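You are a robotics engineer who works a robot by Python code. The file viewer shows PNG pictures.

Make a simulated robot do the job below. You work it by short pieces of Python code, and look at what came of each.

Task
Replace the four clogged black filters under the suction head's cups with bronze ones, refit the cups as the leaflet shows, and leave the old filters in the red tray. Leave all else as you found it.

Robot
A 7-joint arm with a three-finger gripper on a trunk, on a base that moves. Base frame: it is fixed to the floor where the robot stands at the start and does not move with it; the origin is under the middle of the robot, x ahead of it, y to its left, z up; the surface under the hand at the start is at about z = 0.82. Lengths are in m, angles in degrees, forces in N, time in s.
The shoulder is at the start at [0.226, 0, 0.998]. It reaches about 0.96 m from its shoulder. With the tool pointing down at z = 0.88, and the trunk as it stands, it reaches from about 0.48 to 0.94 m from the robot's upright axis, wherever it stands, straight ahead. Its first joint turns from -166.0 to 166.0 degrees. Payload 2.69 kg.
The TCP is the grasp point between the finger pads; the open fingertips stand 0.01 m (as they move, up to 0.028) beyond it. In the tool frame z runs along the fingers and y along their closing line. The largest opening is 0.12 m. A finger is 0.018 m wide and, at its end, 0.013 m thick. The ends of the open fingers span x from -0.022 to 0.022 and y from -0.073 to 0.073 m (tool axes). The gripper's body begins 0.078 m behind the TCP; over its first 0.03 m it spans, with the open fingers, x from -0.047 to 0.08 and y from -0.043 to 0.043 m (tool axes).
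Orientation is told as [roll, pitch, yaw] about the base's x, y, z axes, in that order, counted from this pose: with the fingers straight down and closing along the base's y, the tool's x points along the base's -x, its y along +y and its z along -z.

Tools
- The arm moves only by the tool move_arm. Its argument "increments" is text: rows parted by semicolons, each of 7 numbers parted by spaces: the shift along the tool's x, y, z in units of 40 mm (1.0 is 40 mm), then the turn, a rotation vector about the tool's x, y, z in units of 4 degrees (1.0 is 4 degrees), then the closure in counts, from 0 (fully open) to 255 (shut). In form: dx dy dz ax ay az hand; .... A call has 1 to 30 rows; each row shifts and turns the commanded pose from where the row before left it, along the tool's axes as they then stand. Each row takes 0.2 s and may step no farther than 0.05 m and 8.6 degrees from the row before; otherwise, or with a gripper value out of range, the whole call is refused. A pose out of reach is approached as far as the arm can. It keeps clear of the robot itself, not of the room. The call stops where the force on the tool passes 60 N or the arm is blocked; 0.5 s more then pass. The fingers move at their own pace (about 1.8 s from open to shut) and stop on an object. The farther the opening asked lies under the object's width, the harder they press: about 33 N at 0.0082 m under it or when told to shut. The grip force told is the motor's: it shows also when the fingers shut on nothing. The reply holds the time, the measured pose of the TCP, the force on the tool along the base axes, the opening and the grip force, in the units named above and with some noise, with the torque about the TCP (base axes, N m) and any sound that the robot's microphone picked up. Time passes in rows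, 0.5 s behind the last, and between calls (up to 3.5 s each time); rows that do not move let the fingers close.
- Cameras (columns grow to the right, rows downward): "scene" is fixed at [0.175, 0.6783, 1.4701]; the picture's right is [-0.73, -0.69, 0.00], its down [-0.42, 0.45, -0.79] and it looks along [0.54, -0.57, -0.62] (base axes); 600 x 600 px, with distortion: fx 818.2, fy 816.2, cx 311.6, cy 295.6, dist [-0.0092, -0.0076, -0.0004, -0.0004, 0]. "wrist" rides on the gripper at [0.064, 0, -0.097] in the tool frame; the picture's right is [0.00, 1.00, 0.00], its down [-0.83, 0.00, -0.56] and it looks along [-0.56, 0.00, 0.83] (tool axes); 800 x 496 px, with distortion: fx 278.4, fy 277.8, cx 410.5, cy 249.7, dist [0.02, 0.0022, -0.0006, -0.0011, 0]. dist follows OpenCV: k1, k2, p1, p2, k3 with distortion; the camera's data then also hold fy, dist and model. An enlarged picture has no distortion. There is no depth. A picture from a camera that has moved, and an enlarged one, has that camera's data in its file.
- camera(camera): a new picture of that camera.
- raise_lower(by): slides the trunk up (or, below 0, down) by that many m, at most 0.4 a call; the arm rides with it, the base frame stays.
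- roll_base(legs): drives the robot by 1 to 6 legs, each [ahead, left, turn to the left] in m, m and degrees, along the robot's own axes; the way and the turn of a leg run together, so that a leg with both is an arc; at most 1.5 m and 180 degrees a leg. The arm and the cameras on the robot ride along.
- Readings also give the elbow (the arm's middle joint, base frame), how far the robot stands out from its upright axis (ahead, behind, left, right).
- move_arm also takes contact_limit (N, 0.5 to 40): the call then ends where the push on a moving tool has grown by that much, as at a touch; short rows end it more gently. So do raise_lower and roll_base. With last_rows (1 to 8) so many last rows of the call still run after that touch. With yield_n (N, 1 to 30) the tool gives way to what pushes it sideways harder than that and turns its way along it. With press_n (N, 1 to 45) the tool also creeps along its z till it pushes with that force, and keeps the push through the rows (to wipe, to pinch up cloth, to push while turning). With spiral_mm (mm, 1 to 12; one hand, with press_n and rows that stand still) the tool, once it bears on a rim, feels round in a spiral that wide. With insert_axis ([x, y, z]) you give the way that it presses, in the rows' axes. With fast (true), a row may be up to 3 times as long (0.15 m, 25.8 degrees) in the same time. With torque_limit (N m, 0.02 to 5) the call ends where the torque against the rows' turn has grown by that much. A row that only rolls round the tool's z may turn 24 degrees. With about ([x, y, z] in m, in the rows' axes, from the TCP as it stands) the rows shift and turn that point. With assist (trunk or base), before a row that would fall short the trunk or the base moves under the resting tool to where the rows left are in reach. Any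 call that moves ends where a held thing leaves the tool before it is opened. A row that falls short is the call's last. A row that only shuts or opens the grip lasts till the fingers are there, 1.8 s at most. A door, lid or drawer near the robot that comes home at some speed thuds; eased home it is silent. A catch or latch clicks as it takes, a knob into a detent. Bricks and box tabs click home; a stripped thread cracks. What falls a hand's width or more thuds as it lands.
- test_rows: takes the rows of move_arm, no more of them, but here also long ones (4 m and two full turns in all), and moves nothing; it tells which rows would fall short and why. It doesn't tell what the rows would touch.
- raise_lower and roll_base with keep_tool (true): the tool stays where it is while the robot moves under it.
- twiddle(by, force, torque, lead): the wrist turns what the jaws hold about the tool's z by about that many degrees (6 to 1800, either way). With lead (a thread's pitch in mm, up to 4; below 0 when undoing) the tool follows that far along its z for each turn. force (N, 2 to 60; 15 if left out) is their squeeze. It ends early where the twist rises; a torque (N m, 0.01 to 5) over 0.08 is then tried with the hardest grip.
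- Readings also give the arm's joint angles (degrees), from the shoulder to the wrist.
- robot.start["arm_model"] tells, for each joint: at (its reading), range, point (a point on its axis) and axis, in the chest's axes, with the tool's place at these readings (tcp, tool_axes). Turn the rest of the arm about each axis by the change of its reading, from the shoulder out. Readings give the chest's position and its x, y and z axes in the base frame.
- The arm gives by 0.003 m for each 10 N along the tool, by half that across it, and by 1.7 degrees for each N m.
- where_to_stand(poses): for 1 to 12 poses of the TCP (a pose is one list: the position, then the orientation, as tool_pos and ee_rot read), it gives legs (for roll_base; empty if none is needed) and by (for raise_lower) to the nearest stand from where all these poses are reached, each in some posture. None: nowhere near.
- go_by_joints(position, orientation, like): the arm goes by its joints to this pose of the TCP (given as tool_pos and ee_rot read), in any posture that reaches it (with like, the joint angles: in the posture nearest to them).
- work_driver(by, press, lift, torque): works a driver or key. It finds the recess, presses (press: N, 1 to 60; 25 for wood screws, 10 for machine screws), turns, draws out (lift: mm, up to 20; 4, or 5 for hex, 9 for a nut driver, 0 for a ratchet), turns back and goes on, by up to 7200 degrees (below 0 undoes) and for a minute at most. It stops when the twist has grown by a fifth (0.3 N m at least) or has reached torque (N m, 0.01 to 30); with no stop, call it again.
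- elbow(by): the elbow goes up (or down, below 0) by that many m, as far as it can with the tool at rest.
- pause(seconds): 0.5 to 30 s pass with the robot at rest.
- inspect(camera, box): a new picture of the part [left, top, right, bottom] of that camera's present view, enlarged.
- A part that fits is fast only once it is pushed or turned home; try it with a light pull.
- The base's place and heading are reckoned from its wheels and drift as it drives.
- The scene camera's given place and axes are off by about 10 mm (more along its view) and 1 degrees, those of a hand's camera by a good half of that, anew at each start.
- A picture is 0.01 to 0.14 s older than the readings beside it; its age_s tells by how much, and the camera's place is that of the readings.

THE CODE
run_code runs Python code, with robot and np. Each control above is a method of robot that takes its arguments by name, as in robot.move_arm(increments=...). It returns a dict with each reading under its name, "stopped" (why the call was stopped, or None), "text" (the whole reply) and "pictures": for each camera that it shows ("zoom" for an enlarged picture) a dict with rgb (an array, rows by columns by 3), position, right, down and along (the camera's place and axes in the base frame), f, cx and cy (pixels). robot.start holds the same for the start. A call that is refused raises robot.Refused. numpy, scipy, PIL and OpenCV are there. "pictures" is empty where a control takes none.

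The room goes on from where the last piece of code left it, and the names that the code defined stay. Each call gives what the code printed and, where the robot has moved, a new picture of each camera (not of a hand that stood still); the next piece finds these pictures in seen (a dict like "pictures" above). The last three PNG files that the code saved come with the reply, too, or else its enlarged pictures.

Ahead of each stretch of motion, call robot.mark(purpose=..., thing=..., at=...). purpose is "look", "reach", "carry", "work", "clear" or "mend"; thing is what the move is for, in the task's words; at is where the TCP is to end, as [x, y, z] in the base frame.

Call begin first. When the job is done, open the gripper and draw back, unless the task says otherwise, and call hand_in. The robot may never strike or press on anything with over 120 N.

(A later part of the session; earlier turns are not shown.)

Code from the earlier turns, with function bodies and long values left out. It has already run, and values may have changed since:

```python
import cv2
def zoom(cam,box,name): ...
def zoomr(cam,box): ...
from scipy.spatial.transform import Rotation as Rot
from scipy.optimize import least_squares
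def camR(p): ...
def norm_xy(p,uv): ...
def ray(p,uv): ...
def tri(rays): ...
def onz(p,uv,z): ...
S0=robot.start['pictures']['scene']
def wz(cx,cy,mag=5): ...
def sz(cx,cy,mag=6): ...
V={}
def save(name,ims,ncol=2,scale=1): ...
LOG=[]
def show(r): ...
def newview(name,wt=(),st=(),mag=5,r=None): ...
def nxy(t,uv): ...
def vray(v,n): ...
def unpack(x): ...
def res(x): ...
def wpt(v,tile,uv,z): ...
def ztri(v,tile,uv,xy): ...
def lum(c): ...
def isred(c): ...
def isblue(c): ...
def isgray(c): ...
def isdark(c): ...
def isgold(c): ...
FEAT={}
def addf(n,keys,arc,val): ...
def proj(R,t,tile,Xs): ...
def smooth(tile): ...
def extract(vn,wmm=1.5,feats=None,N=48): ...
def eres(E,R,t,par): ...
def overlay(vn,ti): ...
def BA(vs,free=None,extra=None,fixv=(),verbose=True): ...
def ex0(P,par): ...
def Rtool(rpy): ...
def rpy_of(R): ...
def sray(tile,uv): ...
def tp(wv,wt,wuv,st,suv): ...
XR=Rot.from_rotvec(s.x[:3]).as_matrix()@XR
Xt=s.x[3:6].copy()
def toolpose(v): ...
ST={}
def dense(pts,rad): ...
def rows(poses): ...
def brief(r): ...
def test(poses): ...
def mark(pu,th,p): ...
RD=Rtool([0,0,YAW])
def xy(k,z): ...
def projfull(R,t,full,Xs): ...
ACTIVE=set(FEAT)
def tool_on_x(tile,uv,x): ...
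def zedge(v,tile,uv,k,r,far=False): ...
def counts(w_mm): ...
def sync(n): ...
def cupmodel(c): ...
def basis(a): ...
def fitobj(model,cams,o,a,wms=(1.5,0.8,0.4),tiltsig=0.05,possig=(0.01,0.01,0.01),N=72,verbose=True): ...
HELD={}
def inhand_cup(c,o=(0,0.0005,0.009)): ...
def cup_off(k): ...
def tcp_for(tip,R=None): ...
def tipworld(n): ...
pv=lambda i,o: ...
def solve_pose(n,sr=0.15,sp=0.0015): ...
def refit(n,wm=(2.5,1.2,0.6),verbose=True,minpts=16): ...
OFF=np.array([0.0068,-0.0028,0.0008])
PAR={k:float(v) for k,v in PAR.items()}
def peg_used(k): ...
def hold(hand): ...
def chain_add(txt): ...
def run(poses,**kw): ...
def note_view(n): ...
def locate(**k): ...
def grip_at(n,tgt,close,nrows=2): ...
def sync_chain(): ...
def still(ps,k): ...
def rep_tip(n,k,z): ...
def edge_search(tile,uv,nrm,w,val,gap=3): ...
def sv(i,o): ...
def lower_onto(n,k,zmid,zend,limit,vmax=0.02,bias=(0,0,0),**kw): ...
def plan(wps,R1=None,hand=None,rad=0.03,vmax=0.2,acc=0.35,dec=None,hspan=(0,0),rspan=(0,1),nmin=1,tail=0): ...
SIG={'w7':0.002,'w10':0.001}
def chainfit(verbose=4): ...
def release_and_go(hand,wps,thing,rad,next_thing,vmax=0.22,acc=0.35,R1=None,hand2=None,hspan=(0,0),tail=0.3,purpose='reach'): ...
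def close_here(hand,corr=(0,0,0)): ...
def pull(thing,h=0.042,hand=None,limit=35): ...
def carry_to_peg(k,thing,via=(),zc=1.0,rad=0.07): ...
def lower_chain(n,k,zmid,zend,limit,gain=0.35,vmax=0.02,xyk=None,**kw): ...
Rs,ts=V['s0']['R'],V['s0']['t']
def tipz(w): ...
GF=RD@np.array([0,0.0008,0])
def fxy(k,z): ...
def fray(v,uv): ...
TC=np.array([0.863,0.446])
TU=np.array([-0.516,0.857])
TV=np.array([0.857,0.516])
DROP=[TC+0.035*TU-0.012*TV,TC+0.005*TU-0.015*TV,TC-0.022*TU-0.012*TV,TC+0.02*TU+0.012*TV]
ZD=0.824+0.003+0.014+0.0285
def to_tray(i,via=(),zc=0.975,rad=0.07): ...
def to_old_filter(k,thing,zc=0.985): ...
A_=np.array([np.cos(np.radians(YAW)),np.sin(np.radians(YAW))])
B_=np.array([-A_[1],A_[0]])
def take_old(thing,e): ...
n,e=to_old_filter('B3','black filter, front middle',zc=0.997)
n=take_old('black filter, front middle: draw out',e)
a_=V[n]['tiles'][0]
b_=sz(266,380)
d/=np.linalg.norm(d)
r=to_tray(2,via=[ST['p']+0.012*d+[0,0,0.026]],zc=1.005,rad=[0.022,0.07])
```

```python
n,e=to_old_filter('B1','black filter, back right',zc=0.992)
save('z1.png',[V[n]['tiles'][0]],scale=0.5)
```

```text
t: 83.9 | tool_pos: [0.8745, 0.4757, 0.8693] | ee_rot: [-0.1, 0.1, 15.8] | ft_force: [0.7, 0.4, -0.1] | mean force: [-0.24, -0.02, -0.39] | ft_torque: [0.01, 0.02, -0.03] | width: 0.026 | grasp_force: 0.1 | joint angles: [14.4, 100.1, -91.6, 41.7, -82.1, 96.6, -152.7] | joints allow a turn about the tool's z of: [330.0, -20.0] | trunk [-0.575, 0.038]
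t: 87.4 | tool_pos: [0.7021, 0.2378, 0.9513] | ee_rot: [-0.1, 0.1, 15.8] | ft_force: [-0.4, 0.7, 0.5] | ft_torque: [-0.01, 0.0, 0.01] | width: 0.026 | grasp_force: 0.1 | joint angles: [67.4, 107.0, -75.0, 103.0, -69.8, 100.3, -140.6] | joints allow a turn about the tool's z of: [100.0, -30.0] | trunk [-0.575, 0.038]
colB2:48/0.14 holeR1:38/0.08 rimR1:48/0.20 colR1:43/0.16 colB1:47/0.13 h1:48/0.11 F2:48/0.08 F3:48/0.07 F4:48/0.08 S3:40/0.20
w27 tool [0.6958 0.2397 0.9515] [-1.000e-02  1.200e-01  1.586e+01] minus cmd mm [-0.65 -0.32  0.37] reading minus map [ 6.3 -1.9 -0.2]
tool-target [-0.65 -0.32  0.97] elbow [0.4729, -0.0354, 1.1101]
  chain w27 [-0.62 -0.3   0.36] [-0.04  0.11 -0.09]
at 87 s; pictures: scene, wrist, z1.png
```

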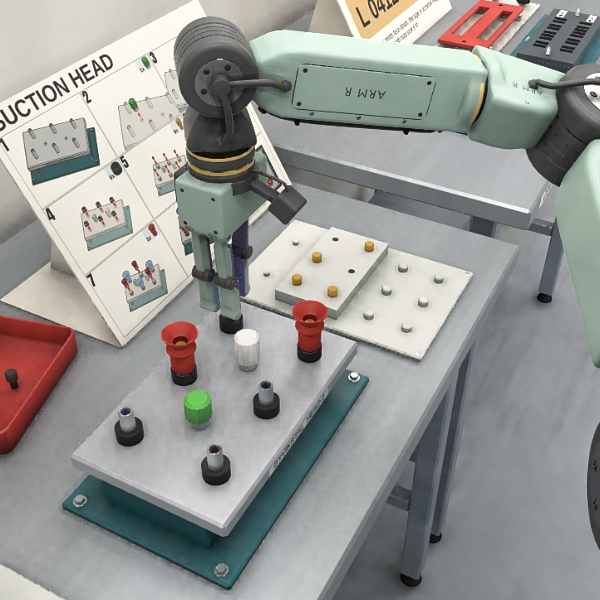

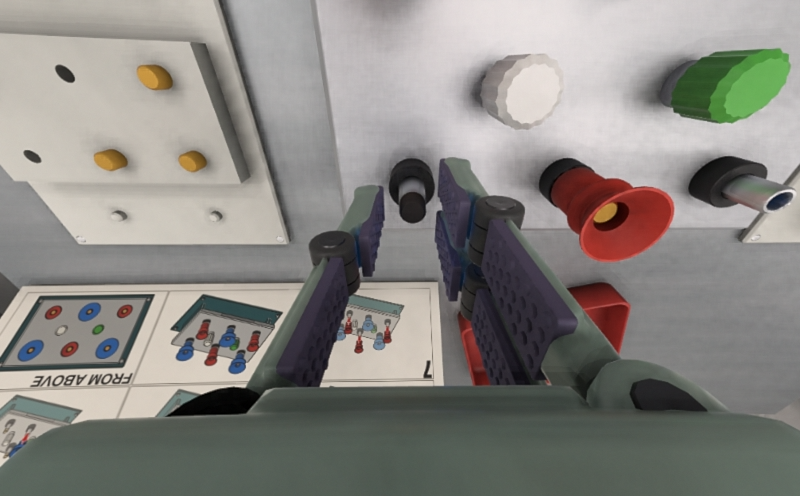

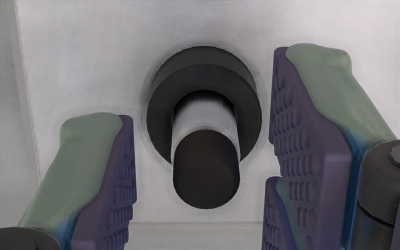

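```python
n=take_old('black filter, back right: draw out',e)
tt=wz(540,320,4)
print(projfull(V[n]['R'],V[n]['t'],V[n]['full'],np.array([np.r_[d,0.83] for d in DROP]))[0])
save('z1.png',[V[n]['tiles'][0],tt,sz(30,380)],ncol=3,scale=0.7)
```

```text
t: 88.3 | tool_pos: [0.7024, 0.2367, 0.9508] | ee_rot: [-0.1, 0.1, 15.8] | ft_force: [0.5, 0.5, -0.1] | ft_torque: [0.02, -0.02, -0.01] | width: 0.0112 | grasp_force: 19.7 | joint angles: [67.4, 107.0, -75.1, 103.0, -69.8, 100.2, -140.6] | joints allow a turn about the tool's z of: [100.0, -30.0] | trunk [-0.575, 0.038]
t: 90.2 | tool_pos: [0.7023, 0.2378, 0.9808] | ee_rot: [-0.1, 0.1, 15.8] | ft_force: [0.8, 0.5, 0.5] | ft_torque: [0.02, -0.01, 0.0] | width: 0.0107 | grasp_force: 19.1 | joint angles: [66.7, 109.0, -72.8, 100.3, -67.7, 102.7, -141.3] | joints allow a turn about the tool's z of: [90.0, -30.0] | trunk [-0.575, 0.038]
colB2:48/0.12 holeR1:36/0.11 rimR1:48/0.12 colR1:45/0.15 colB1:43/0.11 h1:48/0.12 h2:48/0.12 F2:48/0.12 F3:48/0.07 F4:48/0.09 S3:39/0.14
w28 tool [0.6962 0.2407 0.9804] [ 0.    0.12 15.88] minus cmd mm [-0.23  0.75 -0.24] reading minus map [ 6.1 -2.9  0.4]
  chain w28 [-0.22  0.7  -0.21] [-0.03  0.11 -0.07]
[[554.36250408 306.6896583 ]
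 [519.38775468 309.42277529]
 [546.23056246 325.48676554]
 [515.27107707 327.57960231]]
at 90 s; pictures: scene, wrist, z1.png
```

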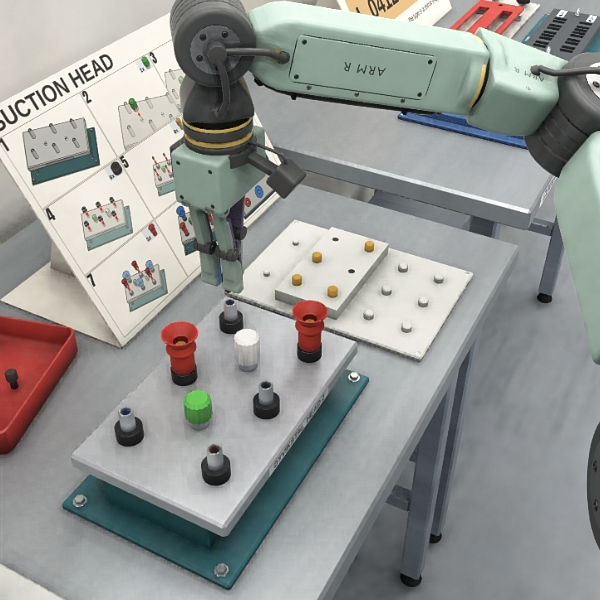

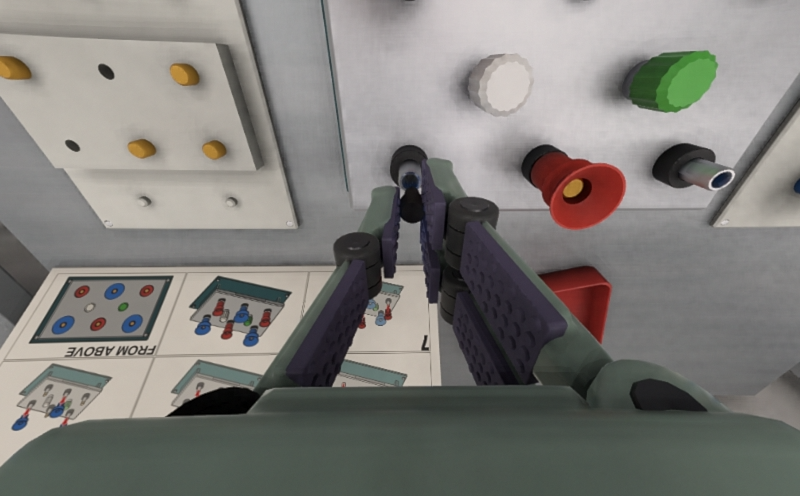

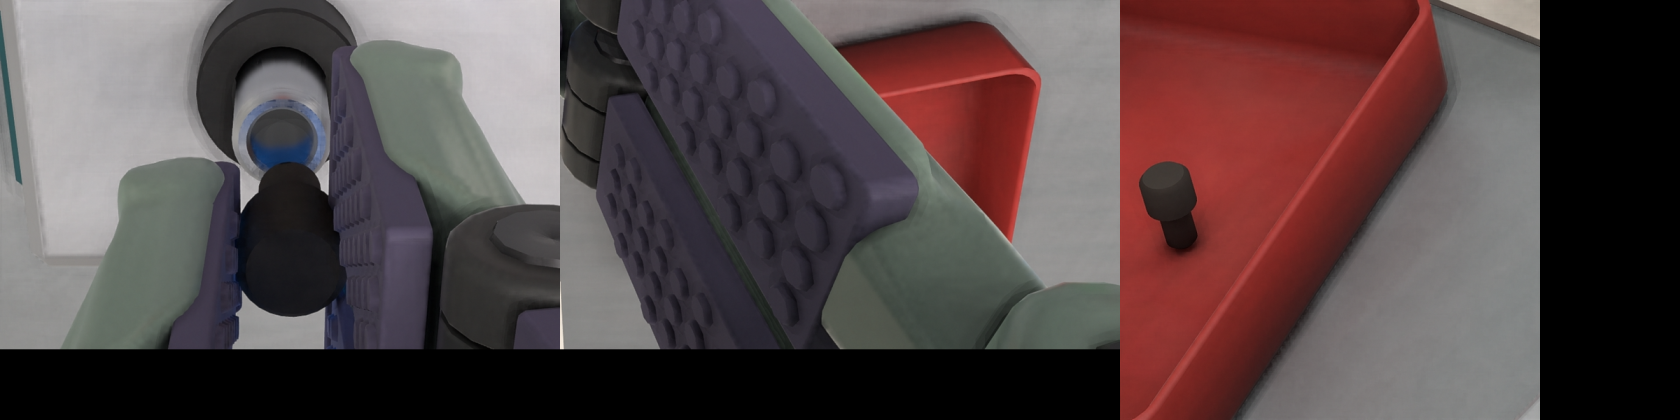

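```python
cand=TC+1e-3*(-2*A_-47*B_)
print(cand,((cand-TC)@TU*1000).round(),((cand-TC)@TV*1000).round(),projfull(Rs,ts,S0,np.array([np.r_[DROP[3],0.824],np.r_[cand,0.824],np.r_[DROP[1],0.824]]))[0].round())
# leaflet's left edge, from the scene and wrist pictures
V['s0']['full']=S0
print('leaflet foot',tri([fray('s0',(122,346)),fray('w1',(312,284))])[0].round(3))
```

```text
[0.87399874 0.40026131] -45.0 -14.0 [[-11. 377.]
 [ 26. 363.]
 [ 14. 386.]]
leaflet foot [0.818 0.307 0.824]
at 90 s; pictures: none, as the robot has not moved
```

```python
DROP[3]=TC+1e-3*(19*A_-28*B_)
sync_chain()
ps=plan([np.r_[0.79,0.385,0.985],np.r_[DROP[3],0.975],np.r_[DROP[3],ZD]],RD,rad=[0.06,0.06],vmax=0.22,acc=0.35,tail=0.2); test(ps)
r=to_tray(3,via=[np.r_[0.79,0.385,0.985]],zc=0.975,rad=[0.06,0.06])
print(r['elbow'])
```

```text
every row is in reach
t: 93.2 | tool_pos: [0.8951, 0.4207, 0.8679] | ee_rot: [-0.1, 0.2, 15.8] | ft_force: [1.0, 0.3, 0.2] | ft_torque: [-0.01, 0.01, 0.01] | width: 0.0107 | grasp_force: 19.2 | joint angles: [19.0, 100.0, -91.8, 41.3, -82.1, 96.5, -157.7] | joints allow a turn about the tool's z of: [330.0, -10.0] | trunk [-0.575, 0.038]
[0.5918, 0.2257, 1.0608]
at 93 s; pictures: scene, wrist
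```

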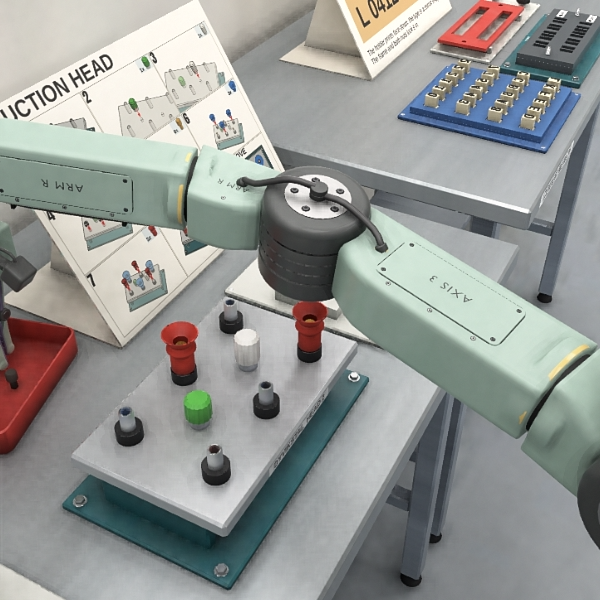

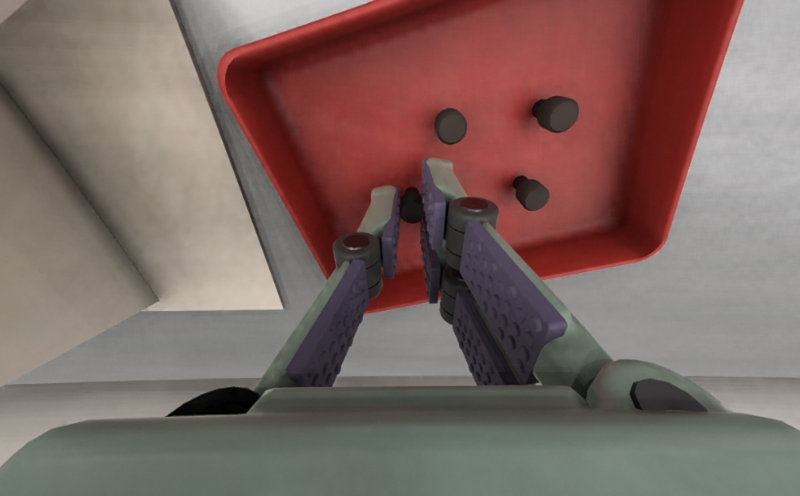

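```python
ZN=PAR['zblk']+0.0015+tipz(11); print(ZN)
sync_chain()
for k in('F4','F1'):
    ps=plan([np.r_[ST['p'][:2],0.985],[0.765,0.36,0.99],xy(k,0.975)-GF,xy(k,ZN)-GF],RD,rad=[0.06,0.08,0.06],vmax=0.22,acc=0.35,tail=0.3); print(k,len(ps)); test(ps)
AM=robot.start['arm_model']
def fk(q,chest,cax):
    R=np.eye(3);t=np.zeros(3);pts=[]
    for a0,p,ax,qi in zip(AM['at'],AM['point'],AM['axis'],q):
        p=np.array(p);ax=np.array(ax)/np.linalg.norm(ax);Q=Rot.from_rotvec(ax*np.radians(qi-a0)).as_matrix()
        pts.append(R@p+t); t=R@(p-Q@p)+t;R=R@Q
    C=np.array(cax).T
    return C@(R@np.array(AM['tcp'])+t)+chest,C@R@np.array(AM['tool_axes']).T,[C@p+chest for p in pts]
r=LOG[-1];CHE=np.array(r['chest position']);CAX=r['chest axes']
print(fk(r['joint angles'],CHE,CAX)[0],r['tool_pos'])
def ik(p,R,q0):
    f=lambda q:np.r_[(fk(q,CHE,CAX)[0]-p)*1000,np.degrees(Rot.from_matrix(fk(q,CHE,CAX)[1]@R.T).as_rotvec())*10,(q-q0)*0.01]
    return least_squares(f,q0).x
for k in('F4','F2','F3','F1'):
    q=ik(xy(k,ZN)+OFF,RD,np.array([67.4,107,-75,103,-69.8,100.2,-140.6])); print(k,q.round(0),fk(q,CHE,CAX)[2][3].round(3))
```

```text
0.8704544623018037
F4 20
every row is in reach
F1 23
would fall short: row 16 (row 16: joint 6, 7 at its end (1 is at the shoulder); short by 0.032 m and 0.0 degrees; another posture of the arm reaches the last pose; with assist the robot looks for a place from which the rows are in reach)
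[0.89505884 0.42092838 0.86853816] [0.8951, 0.4207, 0.8679]
F4 [  78.  100.  -83.   95.  -80.   96. -162.] [ 0.432 -0.083  1.062]
F2 [  86.   99.  -81.  105.  -79.   96. -160.] [ 0.391 -0.107  1.06 ]
F3 [  79.   99.  -84.   88.  -81.   96. -170.] [ 0.426 -0.087  1.061]
F1 [  87.   99.  -83.   90.  -81.   97. -177.] [ 0.381 -0.112  1.058]
at 93 s; pictures: scene, wrist
```

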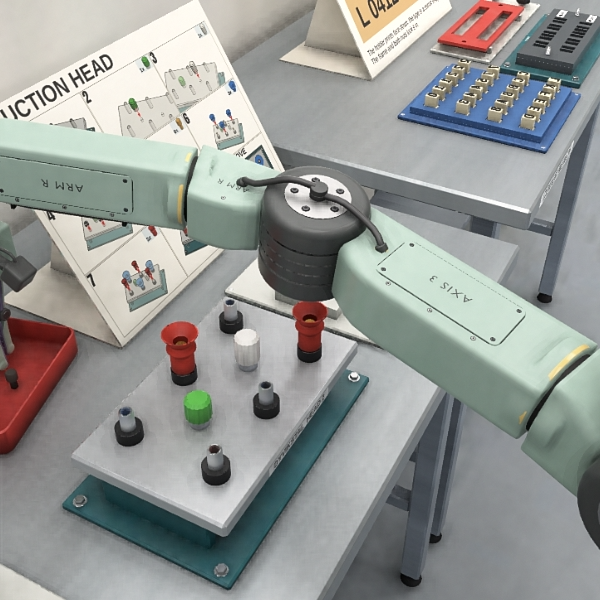

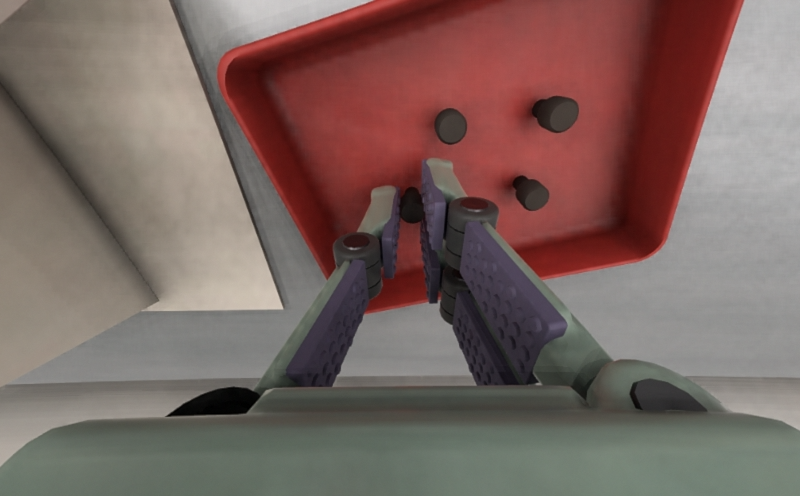

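```python
RF=Rtool([0,0,-10]); GF2=RF@np.array([0,0.0008,0])
sync_chain()
W=[0.985,np.array([0.765,0.36,0.99]),xy('F4',0.975)-GF2,xy('F4',ZN+0.0004)-GF2]
r=release_and_go(counts(26),W,'old filter in the red tray',[0.06,0.08,0.06],'bronze filter',R1=RF)
n=locate(maxt=5,extra_tiles=[(410,195,5)]); SIG[n]=0.001
e=toolpose(n)[0]-xy('F4',ZN)+GF2
print('tool-target',(e*1000).round(2),'elbow',r['elbow']); chainfit(1)
save('z1.png',[V[n]['tiles'][0],sz(298,265)],scale=0.7)
```

```text
t: 93.7 | tool_pos: [0.8951, 0.4207, 0.8679] | ee_rot: [-0.1, 0.2, 15.8] | ft_force: [-0.1, -0.4, 0.3] | mean force: [-0.06, 0.26, 0.26] | ft_torque: [-0.02, 0.0, -0.01] | width: 0.026 | grasp_force: 0.1 | joint angles: [19.0, 100.0, -91.8, 41.3, -82.1, 96.5, -157.7] | joints allow a turn about the tool's z of: [330.0, -10.0] | trunk [-0.575, 0.038]
t: 98.1 | tool_pos: [0.7479, 0.088, 0.8717] | ee_rot: [-0.3, 0.0, -10.1] | ft_force: [0.2, -0.3, 1.0] | ft_torque: [-0.01, -0.01, -0.01] | width: 0.026 | grasp_force: 0.0 | joint angles: [78.0, 101.2, -84.2, 95.1, -78.4, 94.9, -136.1] | joints allow a turn about the tool's z of: [190.0, -30.0] | trunk [-0.575, 0.038]
h1:48/0.27 h2:48/0.10 Q5:48/0.57 F1:48/0.14 F2:48/0.33 F4:32/0.15
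w29 tool [0.7407 0.0908 0.872 ] [ -0.14   0.14 -10.12] minus cmd mm [ 0.13 -0.64  1.13] reading minus map [ 7.2 -2.8 -0.3]
tool-target [ 0.13 -0.64  1.53] elbow [0.434, -0.0825, 1.0726]
  chain w29 [ 0.15 -0.6   1.05] [-0.1   0.16 -0.11]
at 98 s; pictures: scene, wrist, z1.png
```

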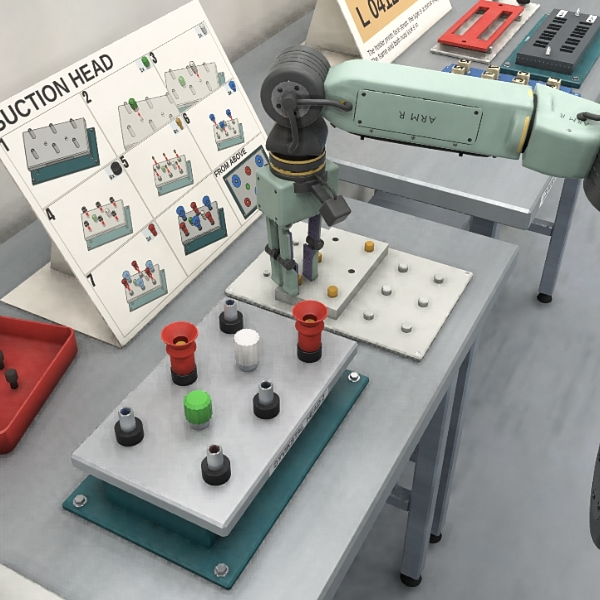

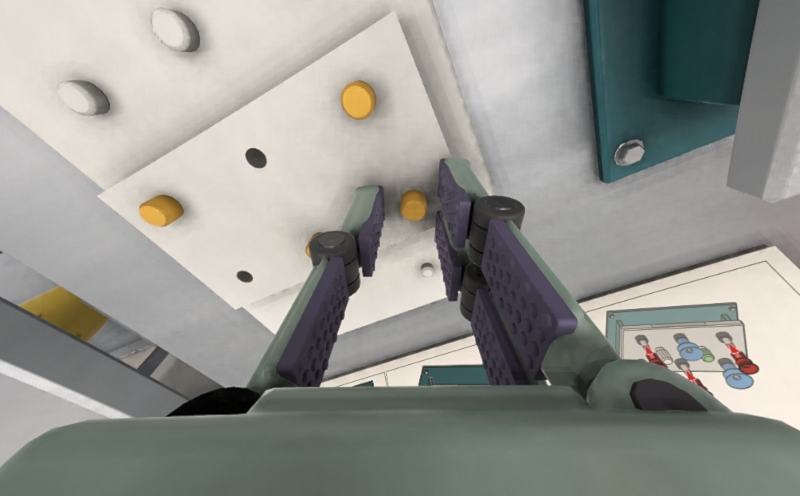

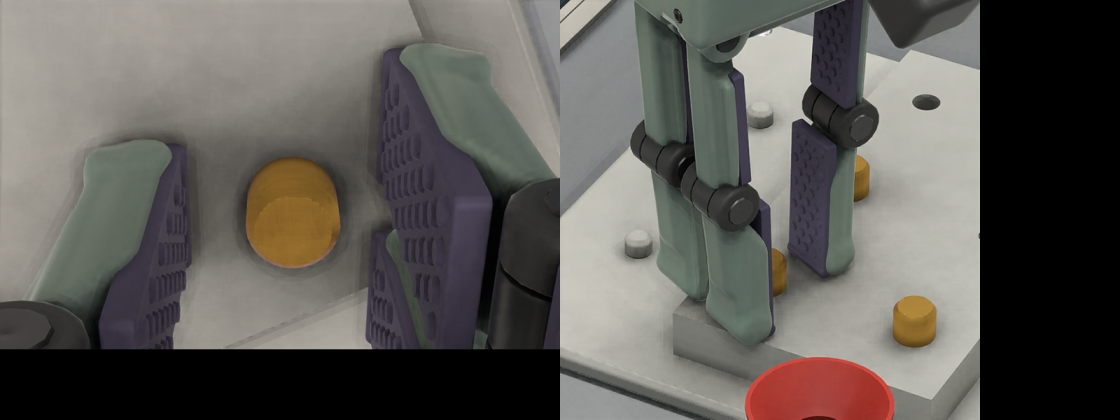

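```python
def take_new(k,e,h=0.026):
    c=np.where(abs(e)>0.0005,-0.65*e,0)
    r=close_here(counts(4),corr=c)
    assert 0.009<r['width']<0.0125 and np.linalg.norm(r['ft_force'])<10
    ACTIVE.discard(k)
    addf('h'+k,(k+'x',k+'y','zblk','rblk'),('all',180),FEAT['h1']['val'])
    r=pull('bronze filter: lift out of its block',h=h,limit=20)
    assert not r['stopped'] and 0.009<r['width']<0.0125
    n=locate(maxt=5,extra_tiles=[(410,200,6)]); chainfit(1); return n
n=take_new('F4',e)
sF=sz(295,255)
save('z1.png',[V[n]['tiles'][0],sF])
```

```text
t: 99.4 | tool_pos: [0.7466, 0.0902, 0.8711] | ee_rot: [-0.2, -0.1, -10.1] | ft_force: [-0.6, 0.2, 2.7] | ft_torque: [0.0, -0.02, -0.02] | width: 0.0108 | grasp_force: 19.7 | joint angles: [78.0, 101.1, -84.2, 95.3, -78.4, 94.8, -136.0] | joints allow a turn about the tool's z of: [190.0, -30.0] | trunk [-0.575, 0.038]
t: 101.4 | tool_pos: [0.7468, 0.0895, 0.8974] | ee_rot: [-0.2, 0.0, -10.1] | ft_force: [-1.2, 0.4, 0.1] | ft_torque: [0.0, 0.0, 0.04] | width: 0.0108 | grasp_force: 19.5 | joint angles: [77.7, 102.9, -82.3, 94.0, -76.5, 96.8, -136.4] | joints allow a turn about the tool's z of: [150.0, -30.0] | trunk [-0.575, 0.038]
h1:48/0.20 h2:48/0.09 Q4:46/0.34 Q5:48/0.36 F1:48/0.16 F2:48/0.17 F3:45/0.12
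w30 tool [0.7402 0.0919 0.8969] [  0.     0.1  -10.12] minus cmd mm [-0.33  0.07  0.93] reading minus map [ 6.6 -2.4  0.5]
  chain w30 [-0.27  0.1   0.76] [ 0.05  0.1  -0.1 ]
at 101 s; pictures: scene, wrist, z1.png
```

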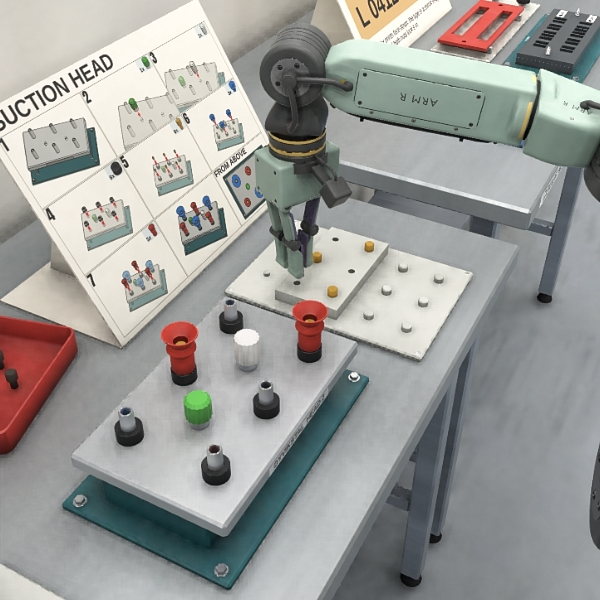

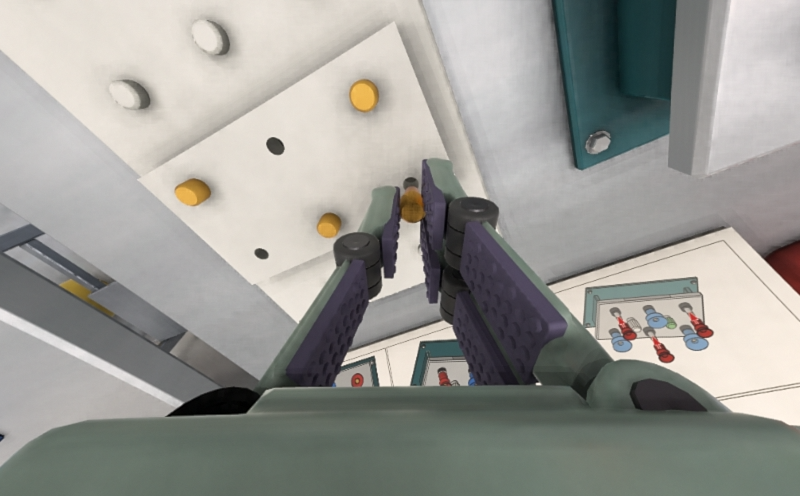

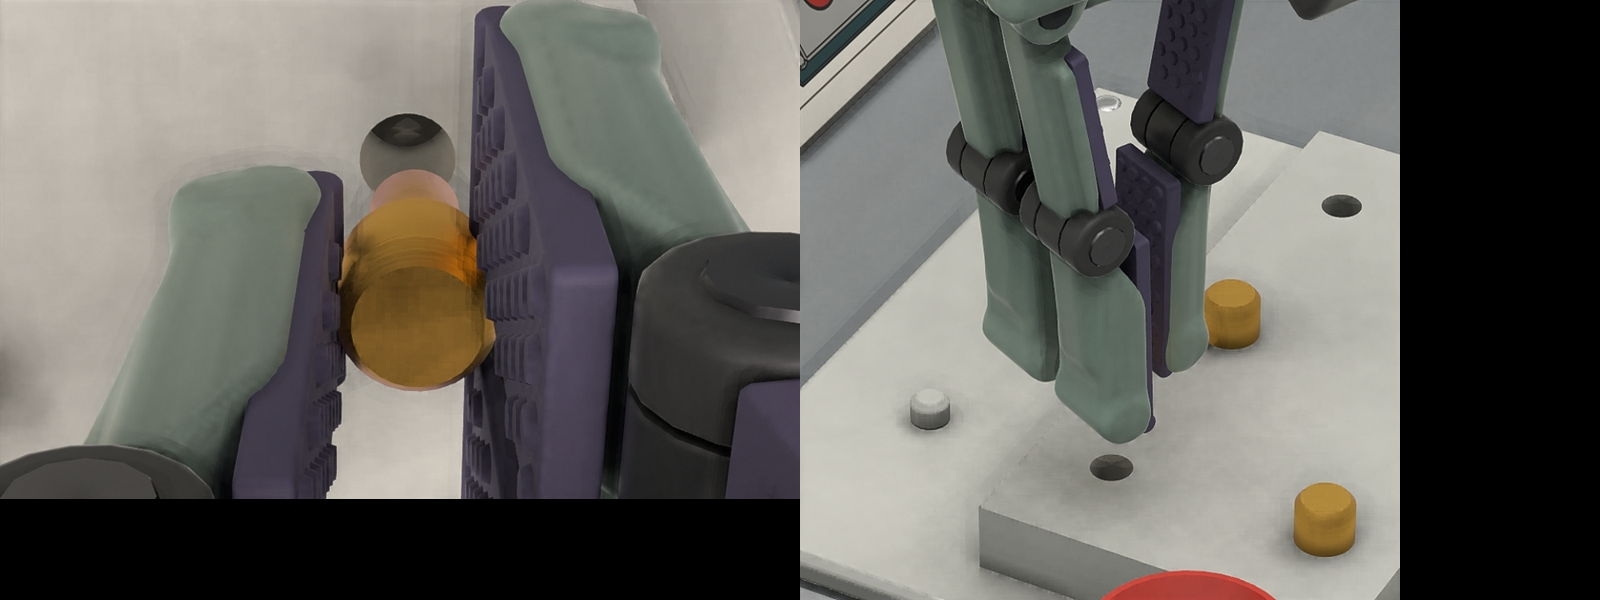

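```python
gold=lambda c:(c[...,0]>1.12*c[...,1])&(c[...,0]>1.3*c[...,2])&(c[...,0]>60)
PAR.update(zft=PAR['zblk']+0.009,rft=0.0064)
tmp=[]
for k in('F1','F2','F3','F4'): addf('t'+k,(k+'x',k+'y','zft','rft'),('far',70),lambda i,o:gold(i)&isgray(o)); tmp.append('t'+k)
vv=['w0','w1','s0','w16','w17','w27','w28','w29']
keepE={v:V[v]['E'] for v in vv}
for wmm in(1.5,0.7):
    for v in vv: extract(v,wmm,tmp)
    BA(vv,free=['zft','rft'],fixv=vv,verbose=wmm<1)
for v in vv: V[v]['E']=keepE[v]
for k in tmp: FEAT.pop(k)
print('far silhouette',(PAR['zft']-PAR['zblk'])*1000,PAR['rft']*1000,PAR['rfil']*1000)
# standing old filter in the tray
tz=sz(20,378); save('z1.png',[cv2.resize(tz['rgb'][200:420,0:220],None,fx=3,fy=3),cv2.resize(sz(215,455)['rgb'][180:400,190:410],None,fx=3,fy=3)])
```

```text
w0 tF1:48/0.24 tF2:48/0.10 tF3:48/0.23 tF4:48/0.21
w1 tF1:48/0.76 tF2:48/0.38 tF3:48/0.49 tF4:48/0.40
s0 tF1:48/0.57 tF2:48/0.44 tF3:48/0.47 tF4:48/0.46
w16 tF2:48/0.22 tF3:48/0.44 tF4:48/0.51
w17 tF1:48/0.45 tF2:48/0.17 tF3:48/0.33 tF4:48/0.18
w27 tF2:48/0.36 tF3:48/0.49 tF4:48/0.48
w28 tF2:48/0.15 tF3:48/0.23 tF4:48/0.27
w29 tF1:34/0.98 tF2:48/1.13 tF3:18/0.42 tF4:48/0.38
far silhouette 9.403494018540236 6.16360685468883 6.356642710647362
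at 101 s; pictures: z1.png
```

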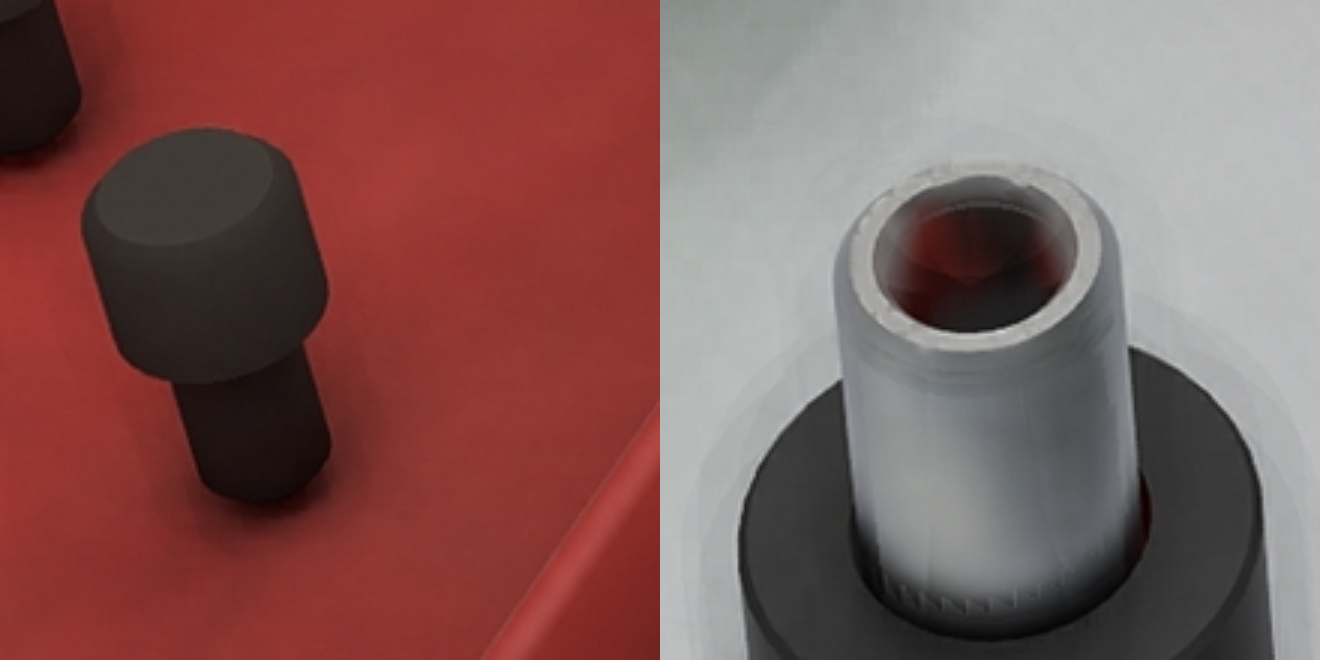

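```python
ST4=['B1','B3','B2','R3']
V['s2']={'cam':'scene','full':S0,'tiles':[sz(*c) for c in((231,312),(266,395),(127,420),(215,460))],'R':V['s0']['R'].copy(),'t':V['s0']['t'].copy()}
PAR.update(zst=0.9215,rst=0.005)
def stv(i,o): return isgray(o)&(lum(o)>110)&(lum(i)<0.85*lum(o))
stv.gap=2
tmp=[]
for k in ST4:
    PAR['s'+k+'x'],PAR['s'+k+'y']=PAR['c'+k+'x'],PAR['c'+k+'y']; addf('st'+k,('s'+k+'x','s'+k+'y','zst','rst'),('all',180),stv); tmp.append('st'+k)
vv=['s2','w22','w23','w24','w25','w26','w27','w28']
keepE={v:V[v].get('E') for v in vv}
for wmm in(0.7,0.4):
    for v in vv:
        extract(v,wmm,tmp); V[v]['E']=[E for E in V[v]['E'] if len(E['U'])>20]
    BA(vv,free=['zst','rst']+['s'+k+a for k in ST4 for a in 'xy'],fixv=vv,verbose=wmm<.5)
ims=[overlay('s2',i)[150:400,175:425] for i in range(4)]
for v in vv: V[v]['E']=keepE[v]
print(PAR['zst'],PAR['rst'],[((xy('s'+k,0)-xy('c'+k,0))[:2]*1000).round(2) for k in ST4])
pink=lambda c:(c[...,0]>1.15*c[...,1])&(c[...,0]>1.2*c[...,2])&(c[...,0]>50)
FM=[(0.0012,0.00636,('far',55),lambda i,o:pink(i)&~pink(o)),(0.010,0.00636,('near',65),lambda i,o:gold(i)&~(gold(o)&(o[...,1]>1.25*o[...,2]))),(0.0228,0.00396,('near',65),lambda i,o:pink(i)&~pink(o))]
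def inhand_filter(tile=None,o=(0,0.0009,0.0192)):
    tile=tile or wz(410,200,6)
    o,a,ims=fitobj(FM,[(XR,Xt,tile)],o,[0,0,1.],wms=(1.2,0.6,0.3),tiltsig=0.002,possig=(0.0001,0.002,0.003))
    HELD.update(o=o,a=a,tip=o+a*0.024)
    print('top',(o*1000).round(2),'tilt deg',np.degrees(a[:2]).round(2),'tip',(HELD['tip']*1000).round(2)); return ims[0]
im=inhand_filter(V[n]['tiles'][0])
save('z1.png',ims,ncol=4); save('z2.png',[im])
```

```text
s2 stB1:47/0.30 stB3:48/0.22 stB2:48/0.31 stR3:48/0.18
w22 
w23 stB2:47/0.31
w24 stR3:28/0.14
w25 
w26 
w27 stB2:48/0.17
w28 stB2:48/0.16
0.9214752964238382 0.004939645983099384 [array([-0.07,  0.02]), array([-0.02,  0.01]), array([-0.04, -0.01]), array([-0.,  0.])]
c0m0:72/0.11 c0m1:39/0.29 c0m2:72/0.13
top [ 0.06  0.87 18.65] tilt deg [-0.29  0.08] tip [-0.07  0.91 42.65]
at 101 s; pictures: z1.png, z2.png
```

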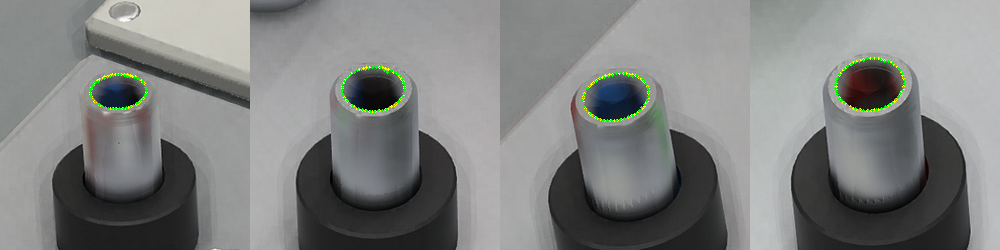

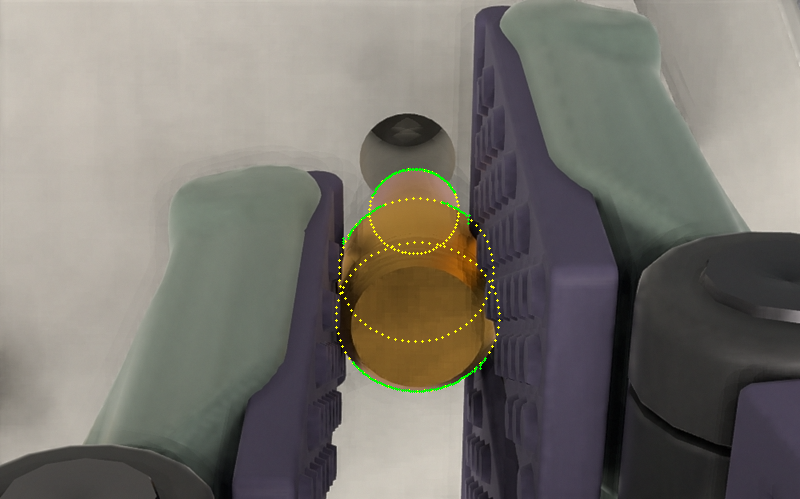

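```python
for k in ST4: FEAT.pop('st'+k,None)
ACTIVE.add('hF4')
def carry_filter(k,zc,via=()):
    sync_chain()
    tgt=tcp_for(fxy(k,0.9250),RF)
    wps=[np.r_[ST['p'][:2],zc]]+list(via)+[np.r_[tgt[:2],zc],tgt]
    ps=plan(wps,RF,rad=[0.07]+[0.06]*len(via)+[0.025],vmax=0.2,acc=0.3,tail=0.35)
    mark('carry','bronze filter into its stem',tcp_for(fxy(k,0.9075),RF))
    r=run(ps)
    n=locate(maxt=6,extra_tiles=[(410,200,6)]); SIG[n]=0.001
    im=inhand_filter(V[n]['tiles'][0],HELD['o']); e=rep_tip(n,'c'+k,0.9215); chainfit(1)
    return n,e,im
n,e,im=carry_filter('B1',0.988)
save('z1.png',[im,sz(231,295)],scale=0.7)
```

```text
t: 104.3 | tool_pos: [0.7028, 0.2361, 0.9684] | ee_rot: [-0.3, 0.0, -10.1] | ft_force: [-0.3, -0.1, 0.3] | ft_torque: [0.02, 0.02, 0.02] | width: 0.0108 | grasp_force: 19.3 | joint angles: [68.0, 111.2, -76.3, 101.7, -66.2, 98.4, -116.3] | joints allow a turn about the tool's z of: [70.0, -60.0] | trunk [-0.575, 0.038]
holeR1:38/0.07 rimR1:48/0.16 colR1:46/0.12 colB1:37/0.17 h1:48/0.08 h2:48/0.06 Q1:30/0.21 Q2:43/0.24 Q3:48/0.22 Q4:42/0.24 Q5:47/0.16 Q6:48/0.17 F1:48/0.06 F2:48/0.05 F3:48/0.06 hF4:48/0.08
w31 tool [0.6961 0.24   0.967 ] [ -0.07   0.08 -10.08] minus cmd mm [ 0.1   0.17 -0.6 ] reading minus map [ 6.7 -3.9  1.4]
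c0m0:51/0.15 c0m1:43/0.29 c0m2:72/0.15
top [ 0.07  0.88 18.61] tilt deg [-0.34  0.08] tip [-0.07  0.91 42.61]
tip-target mm [0.04 0.14 2.94] tilt [ 0.25 -0.04]
  chain w31 [ 0.1   0.17 -0.59] [-0.06  0.09 -0.08]
at 104 s; pictures: scene, wrist, z1.png
```

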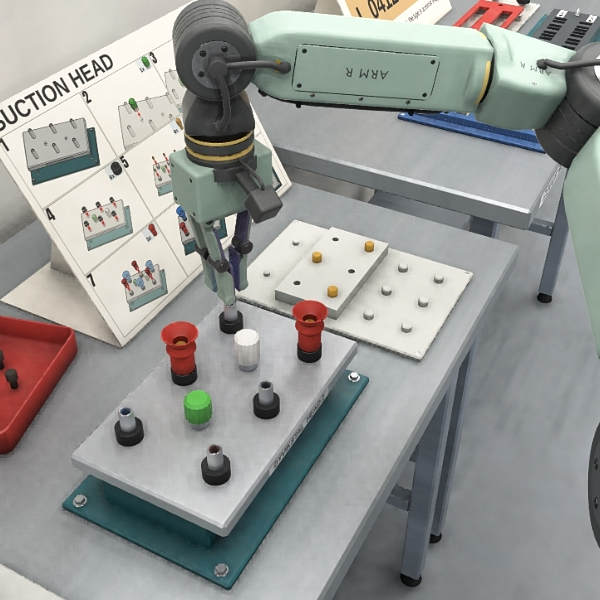

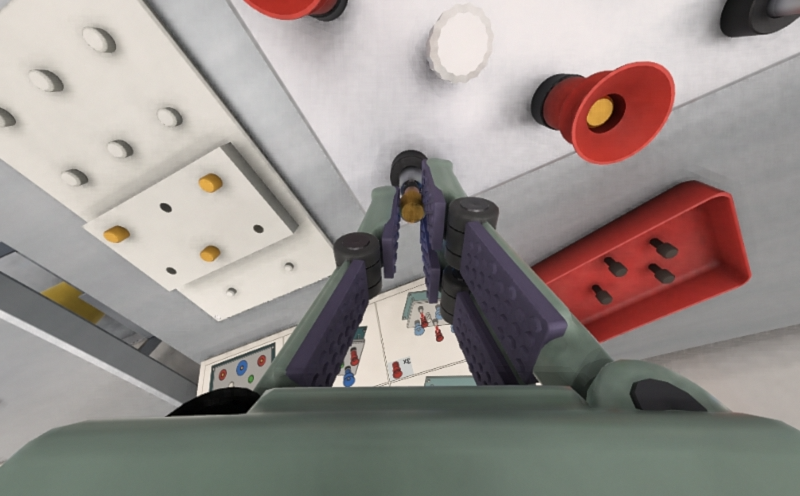

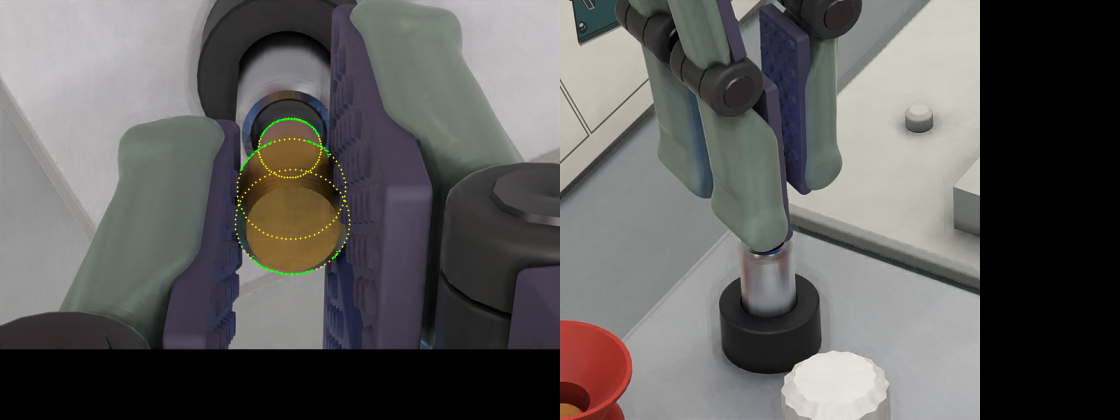

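```python
def insert_filter(n,k):
    r=lower_chain(n,'c'+k,0.9225,0.9068,5,gain=0.6,vmax=0.015)
    n=locate(maxt=5,extra_tiles=[(410,200,6)]); SIG[n]=0.001
    im=inhand_filter(V[n]['tiles'][0],HELD['o']); e=rep_tip(n,'c'+k,0.9075); chainfit(1)
    return n,e,im
n,e,im=insert_filter(n,'B1')
save('z1.png',[im,sz(231,300)],scale=0.7)
```

```text
t: 106.1 | tool_pos: [0.7023, 0.2363, 0.9512] | ee_rot: [-0.2, 0.0, -10.1] | ft_force: [-0.6, -0.5, 2.4] | ft_torque: [-0.02, -0.02, 0.0] | width: 0.0108 | grasp_force: 19.0 | joint angles: [68.3, 110.0, -77.5, 103.2, -67.5, 97.1, -115.8] | joints allow a turn about the tool's z of: [80.0, -60.0] | trunk [-0.575, 0.038]
holeR1:36/0.11 rimR1:48/0.19 colR1:48/0.21 colB1:29/0.15 h1:48/0.07 h2:48/0.05 Q2:40/0.37 Q3:45/0.25 Q5:39/0.24 Q6:45/0.24 F1:48/0.06 F2:48/0.08 F3:48/0.12 hF4:48/0.15
w32 tool [0.6956 0.2397 0.9507] [ -0.06   0.03 -10.08] minus cmd mm [-0.4  -0.12  0.98] reading minus map [ 6.7 -3.4  0.5]
c0m0:48/0.16 c0m1:60/0.20
top [ 0.09  0.88 18.52] tilt deg [ 0.   -0.01] tip [ 0.09  0.88 42.52]
tip-target mm [-0.62 -0.24  0.71] tilt [-0.05 -0.06]
  chain w32 [-0.39 -0.11  0.95] [-0.05  0.04 -0.07]
at 106 s; pictures: scene, wrist, z1.png
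```

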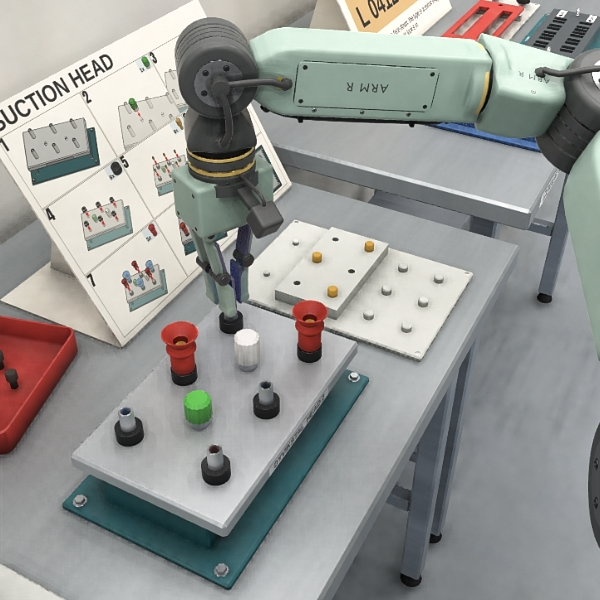

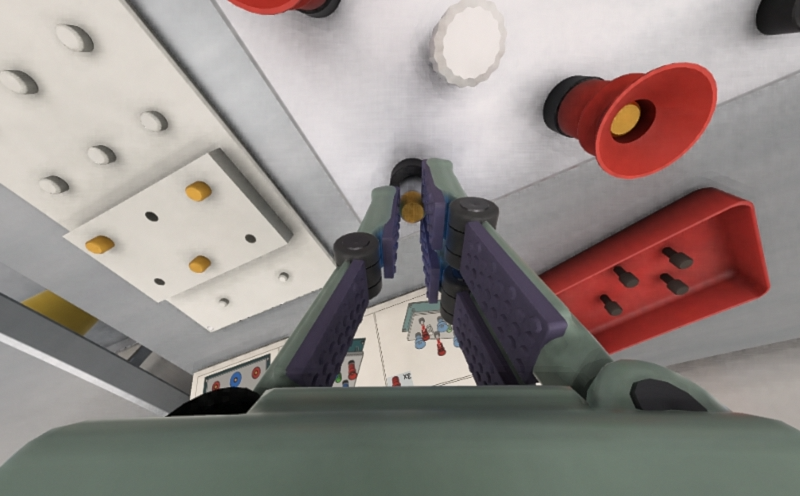

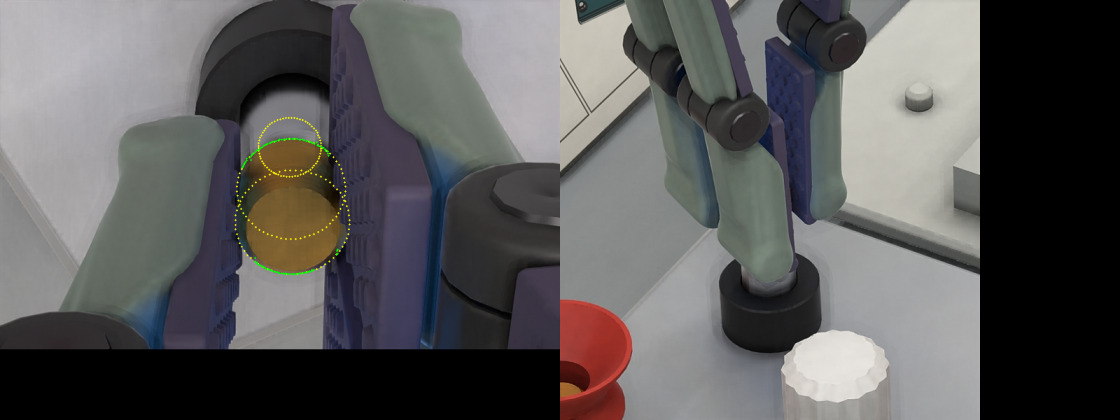

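```python
def to_new_filter(k,zc=0.98,via=()):
    W=[zc]+list(via)+[xy(k,zc-0.005)-GF2,xy(k,ZN)-GF2]
    r=release_and_go(counts(26),W,'bronze filter in its stem',[0.025]+[0.05]*len(via)+[0.06],'bronze filter',R1=RF)
    n=locate(maxt=5,extra_tiles=[(410,195,5)]); SIG[n]=0.001
    e=toolpose(n)[0]-xy(k,ZN+0.0003)+GF2
    print('tool-target',(e*1000).round(2),'elbow',r['elbow']); chainfit(1)
    return n,e
SC={'B1':(231,312),'B3':(266,395),'B2':(127,420),'R3':(215,460)}
def check_filter(k):
    t=sz(*SC[k])
    o,a,ims=fitobj([(0.0006,0.00616,('far',60),lambda i,o:gold(i)&~gold(o)),(0.010,0.00636,('near',70),lambda i,o:gold(i)&~gold(o))],[(Rs,ts,t)],fxy(k,0.9315),[0,0,-1.],tiltsig=0.002,possig=(0.0003,0.0003,0.003))
    print(k,'filter top minus seated (mm)',((o-fxy(k,0.9315))*1000).round(2)); return ims[0]
n,e=to_new_filter('F2')
im=check_filter('B1')
save('z1.png',[V[n]['tiles'][0],im],scale=0.7)
```

```text
t: 106.9 | tool_pos: [0.7018, 0.2373, 0.95] | ee_rot: [-0.2, 0.0, -10.1] | ft_force: [0.5, 0.1, -0.2] | mean force: [0.26, -0.18, 0.66] | ft_torque: [-0.01, 0.01, -0.02] | width: 0.026 | grasp_force: 0.0 | joint angles: [68.2, 109.9, -77.6, 103.3, -67.7, 97.0, -115.8] | joints allow a turn about the tool's z of: [80.0, -60.0] | trunk [-0.575, 0.038]
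t: 109.6 | tool_pos: [0.6991, 0.0747, 0.8728] | ee_rot: [-0.2, -0.1, -10.1] | ft_force: [-0.2, -0.2, 4.9] | ft_torque: [0.11, 0.01, 0.0] | width: 0.026 | grasp_force: 0.1 | joint angles: [85.8, 100.4, -81.7, 104.7, -77.8, 95.4, -134.2] | joints allow a turn about the tool's z of: [140.0, -40.0] | trunk [-0.575, 0.038]
Q1:42/0.67 Q2:48/0.38 Q4:39/0.51 Q5:48/0.30 Q6:40/0.41 F1:48/0.13 F2:32/0.15 F3:48/0.08
w33 tool [0.6923 0.0774 0.8719] [ -0.03  -0.04 -10.1 ] minus cmd mm [-0.18 -0.36  1.4 ] reading minus map [ 6.8 -2.7  0.9]
tool-target [-0.18 -0.36  1.1 ] elbow [0.3906, -0.1072, 1.0656]
  chain w33 [-0.16 -0.33  1.34] [-0.03 -0.04 -0.1 ]
c0m0:72/0.67 c0m1:69/0.24
B1 filter top minus seated (mm) [-0.45 -0.18  0.22]
at 110 s; pictures: scene, wrist, z1.png
```

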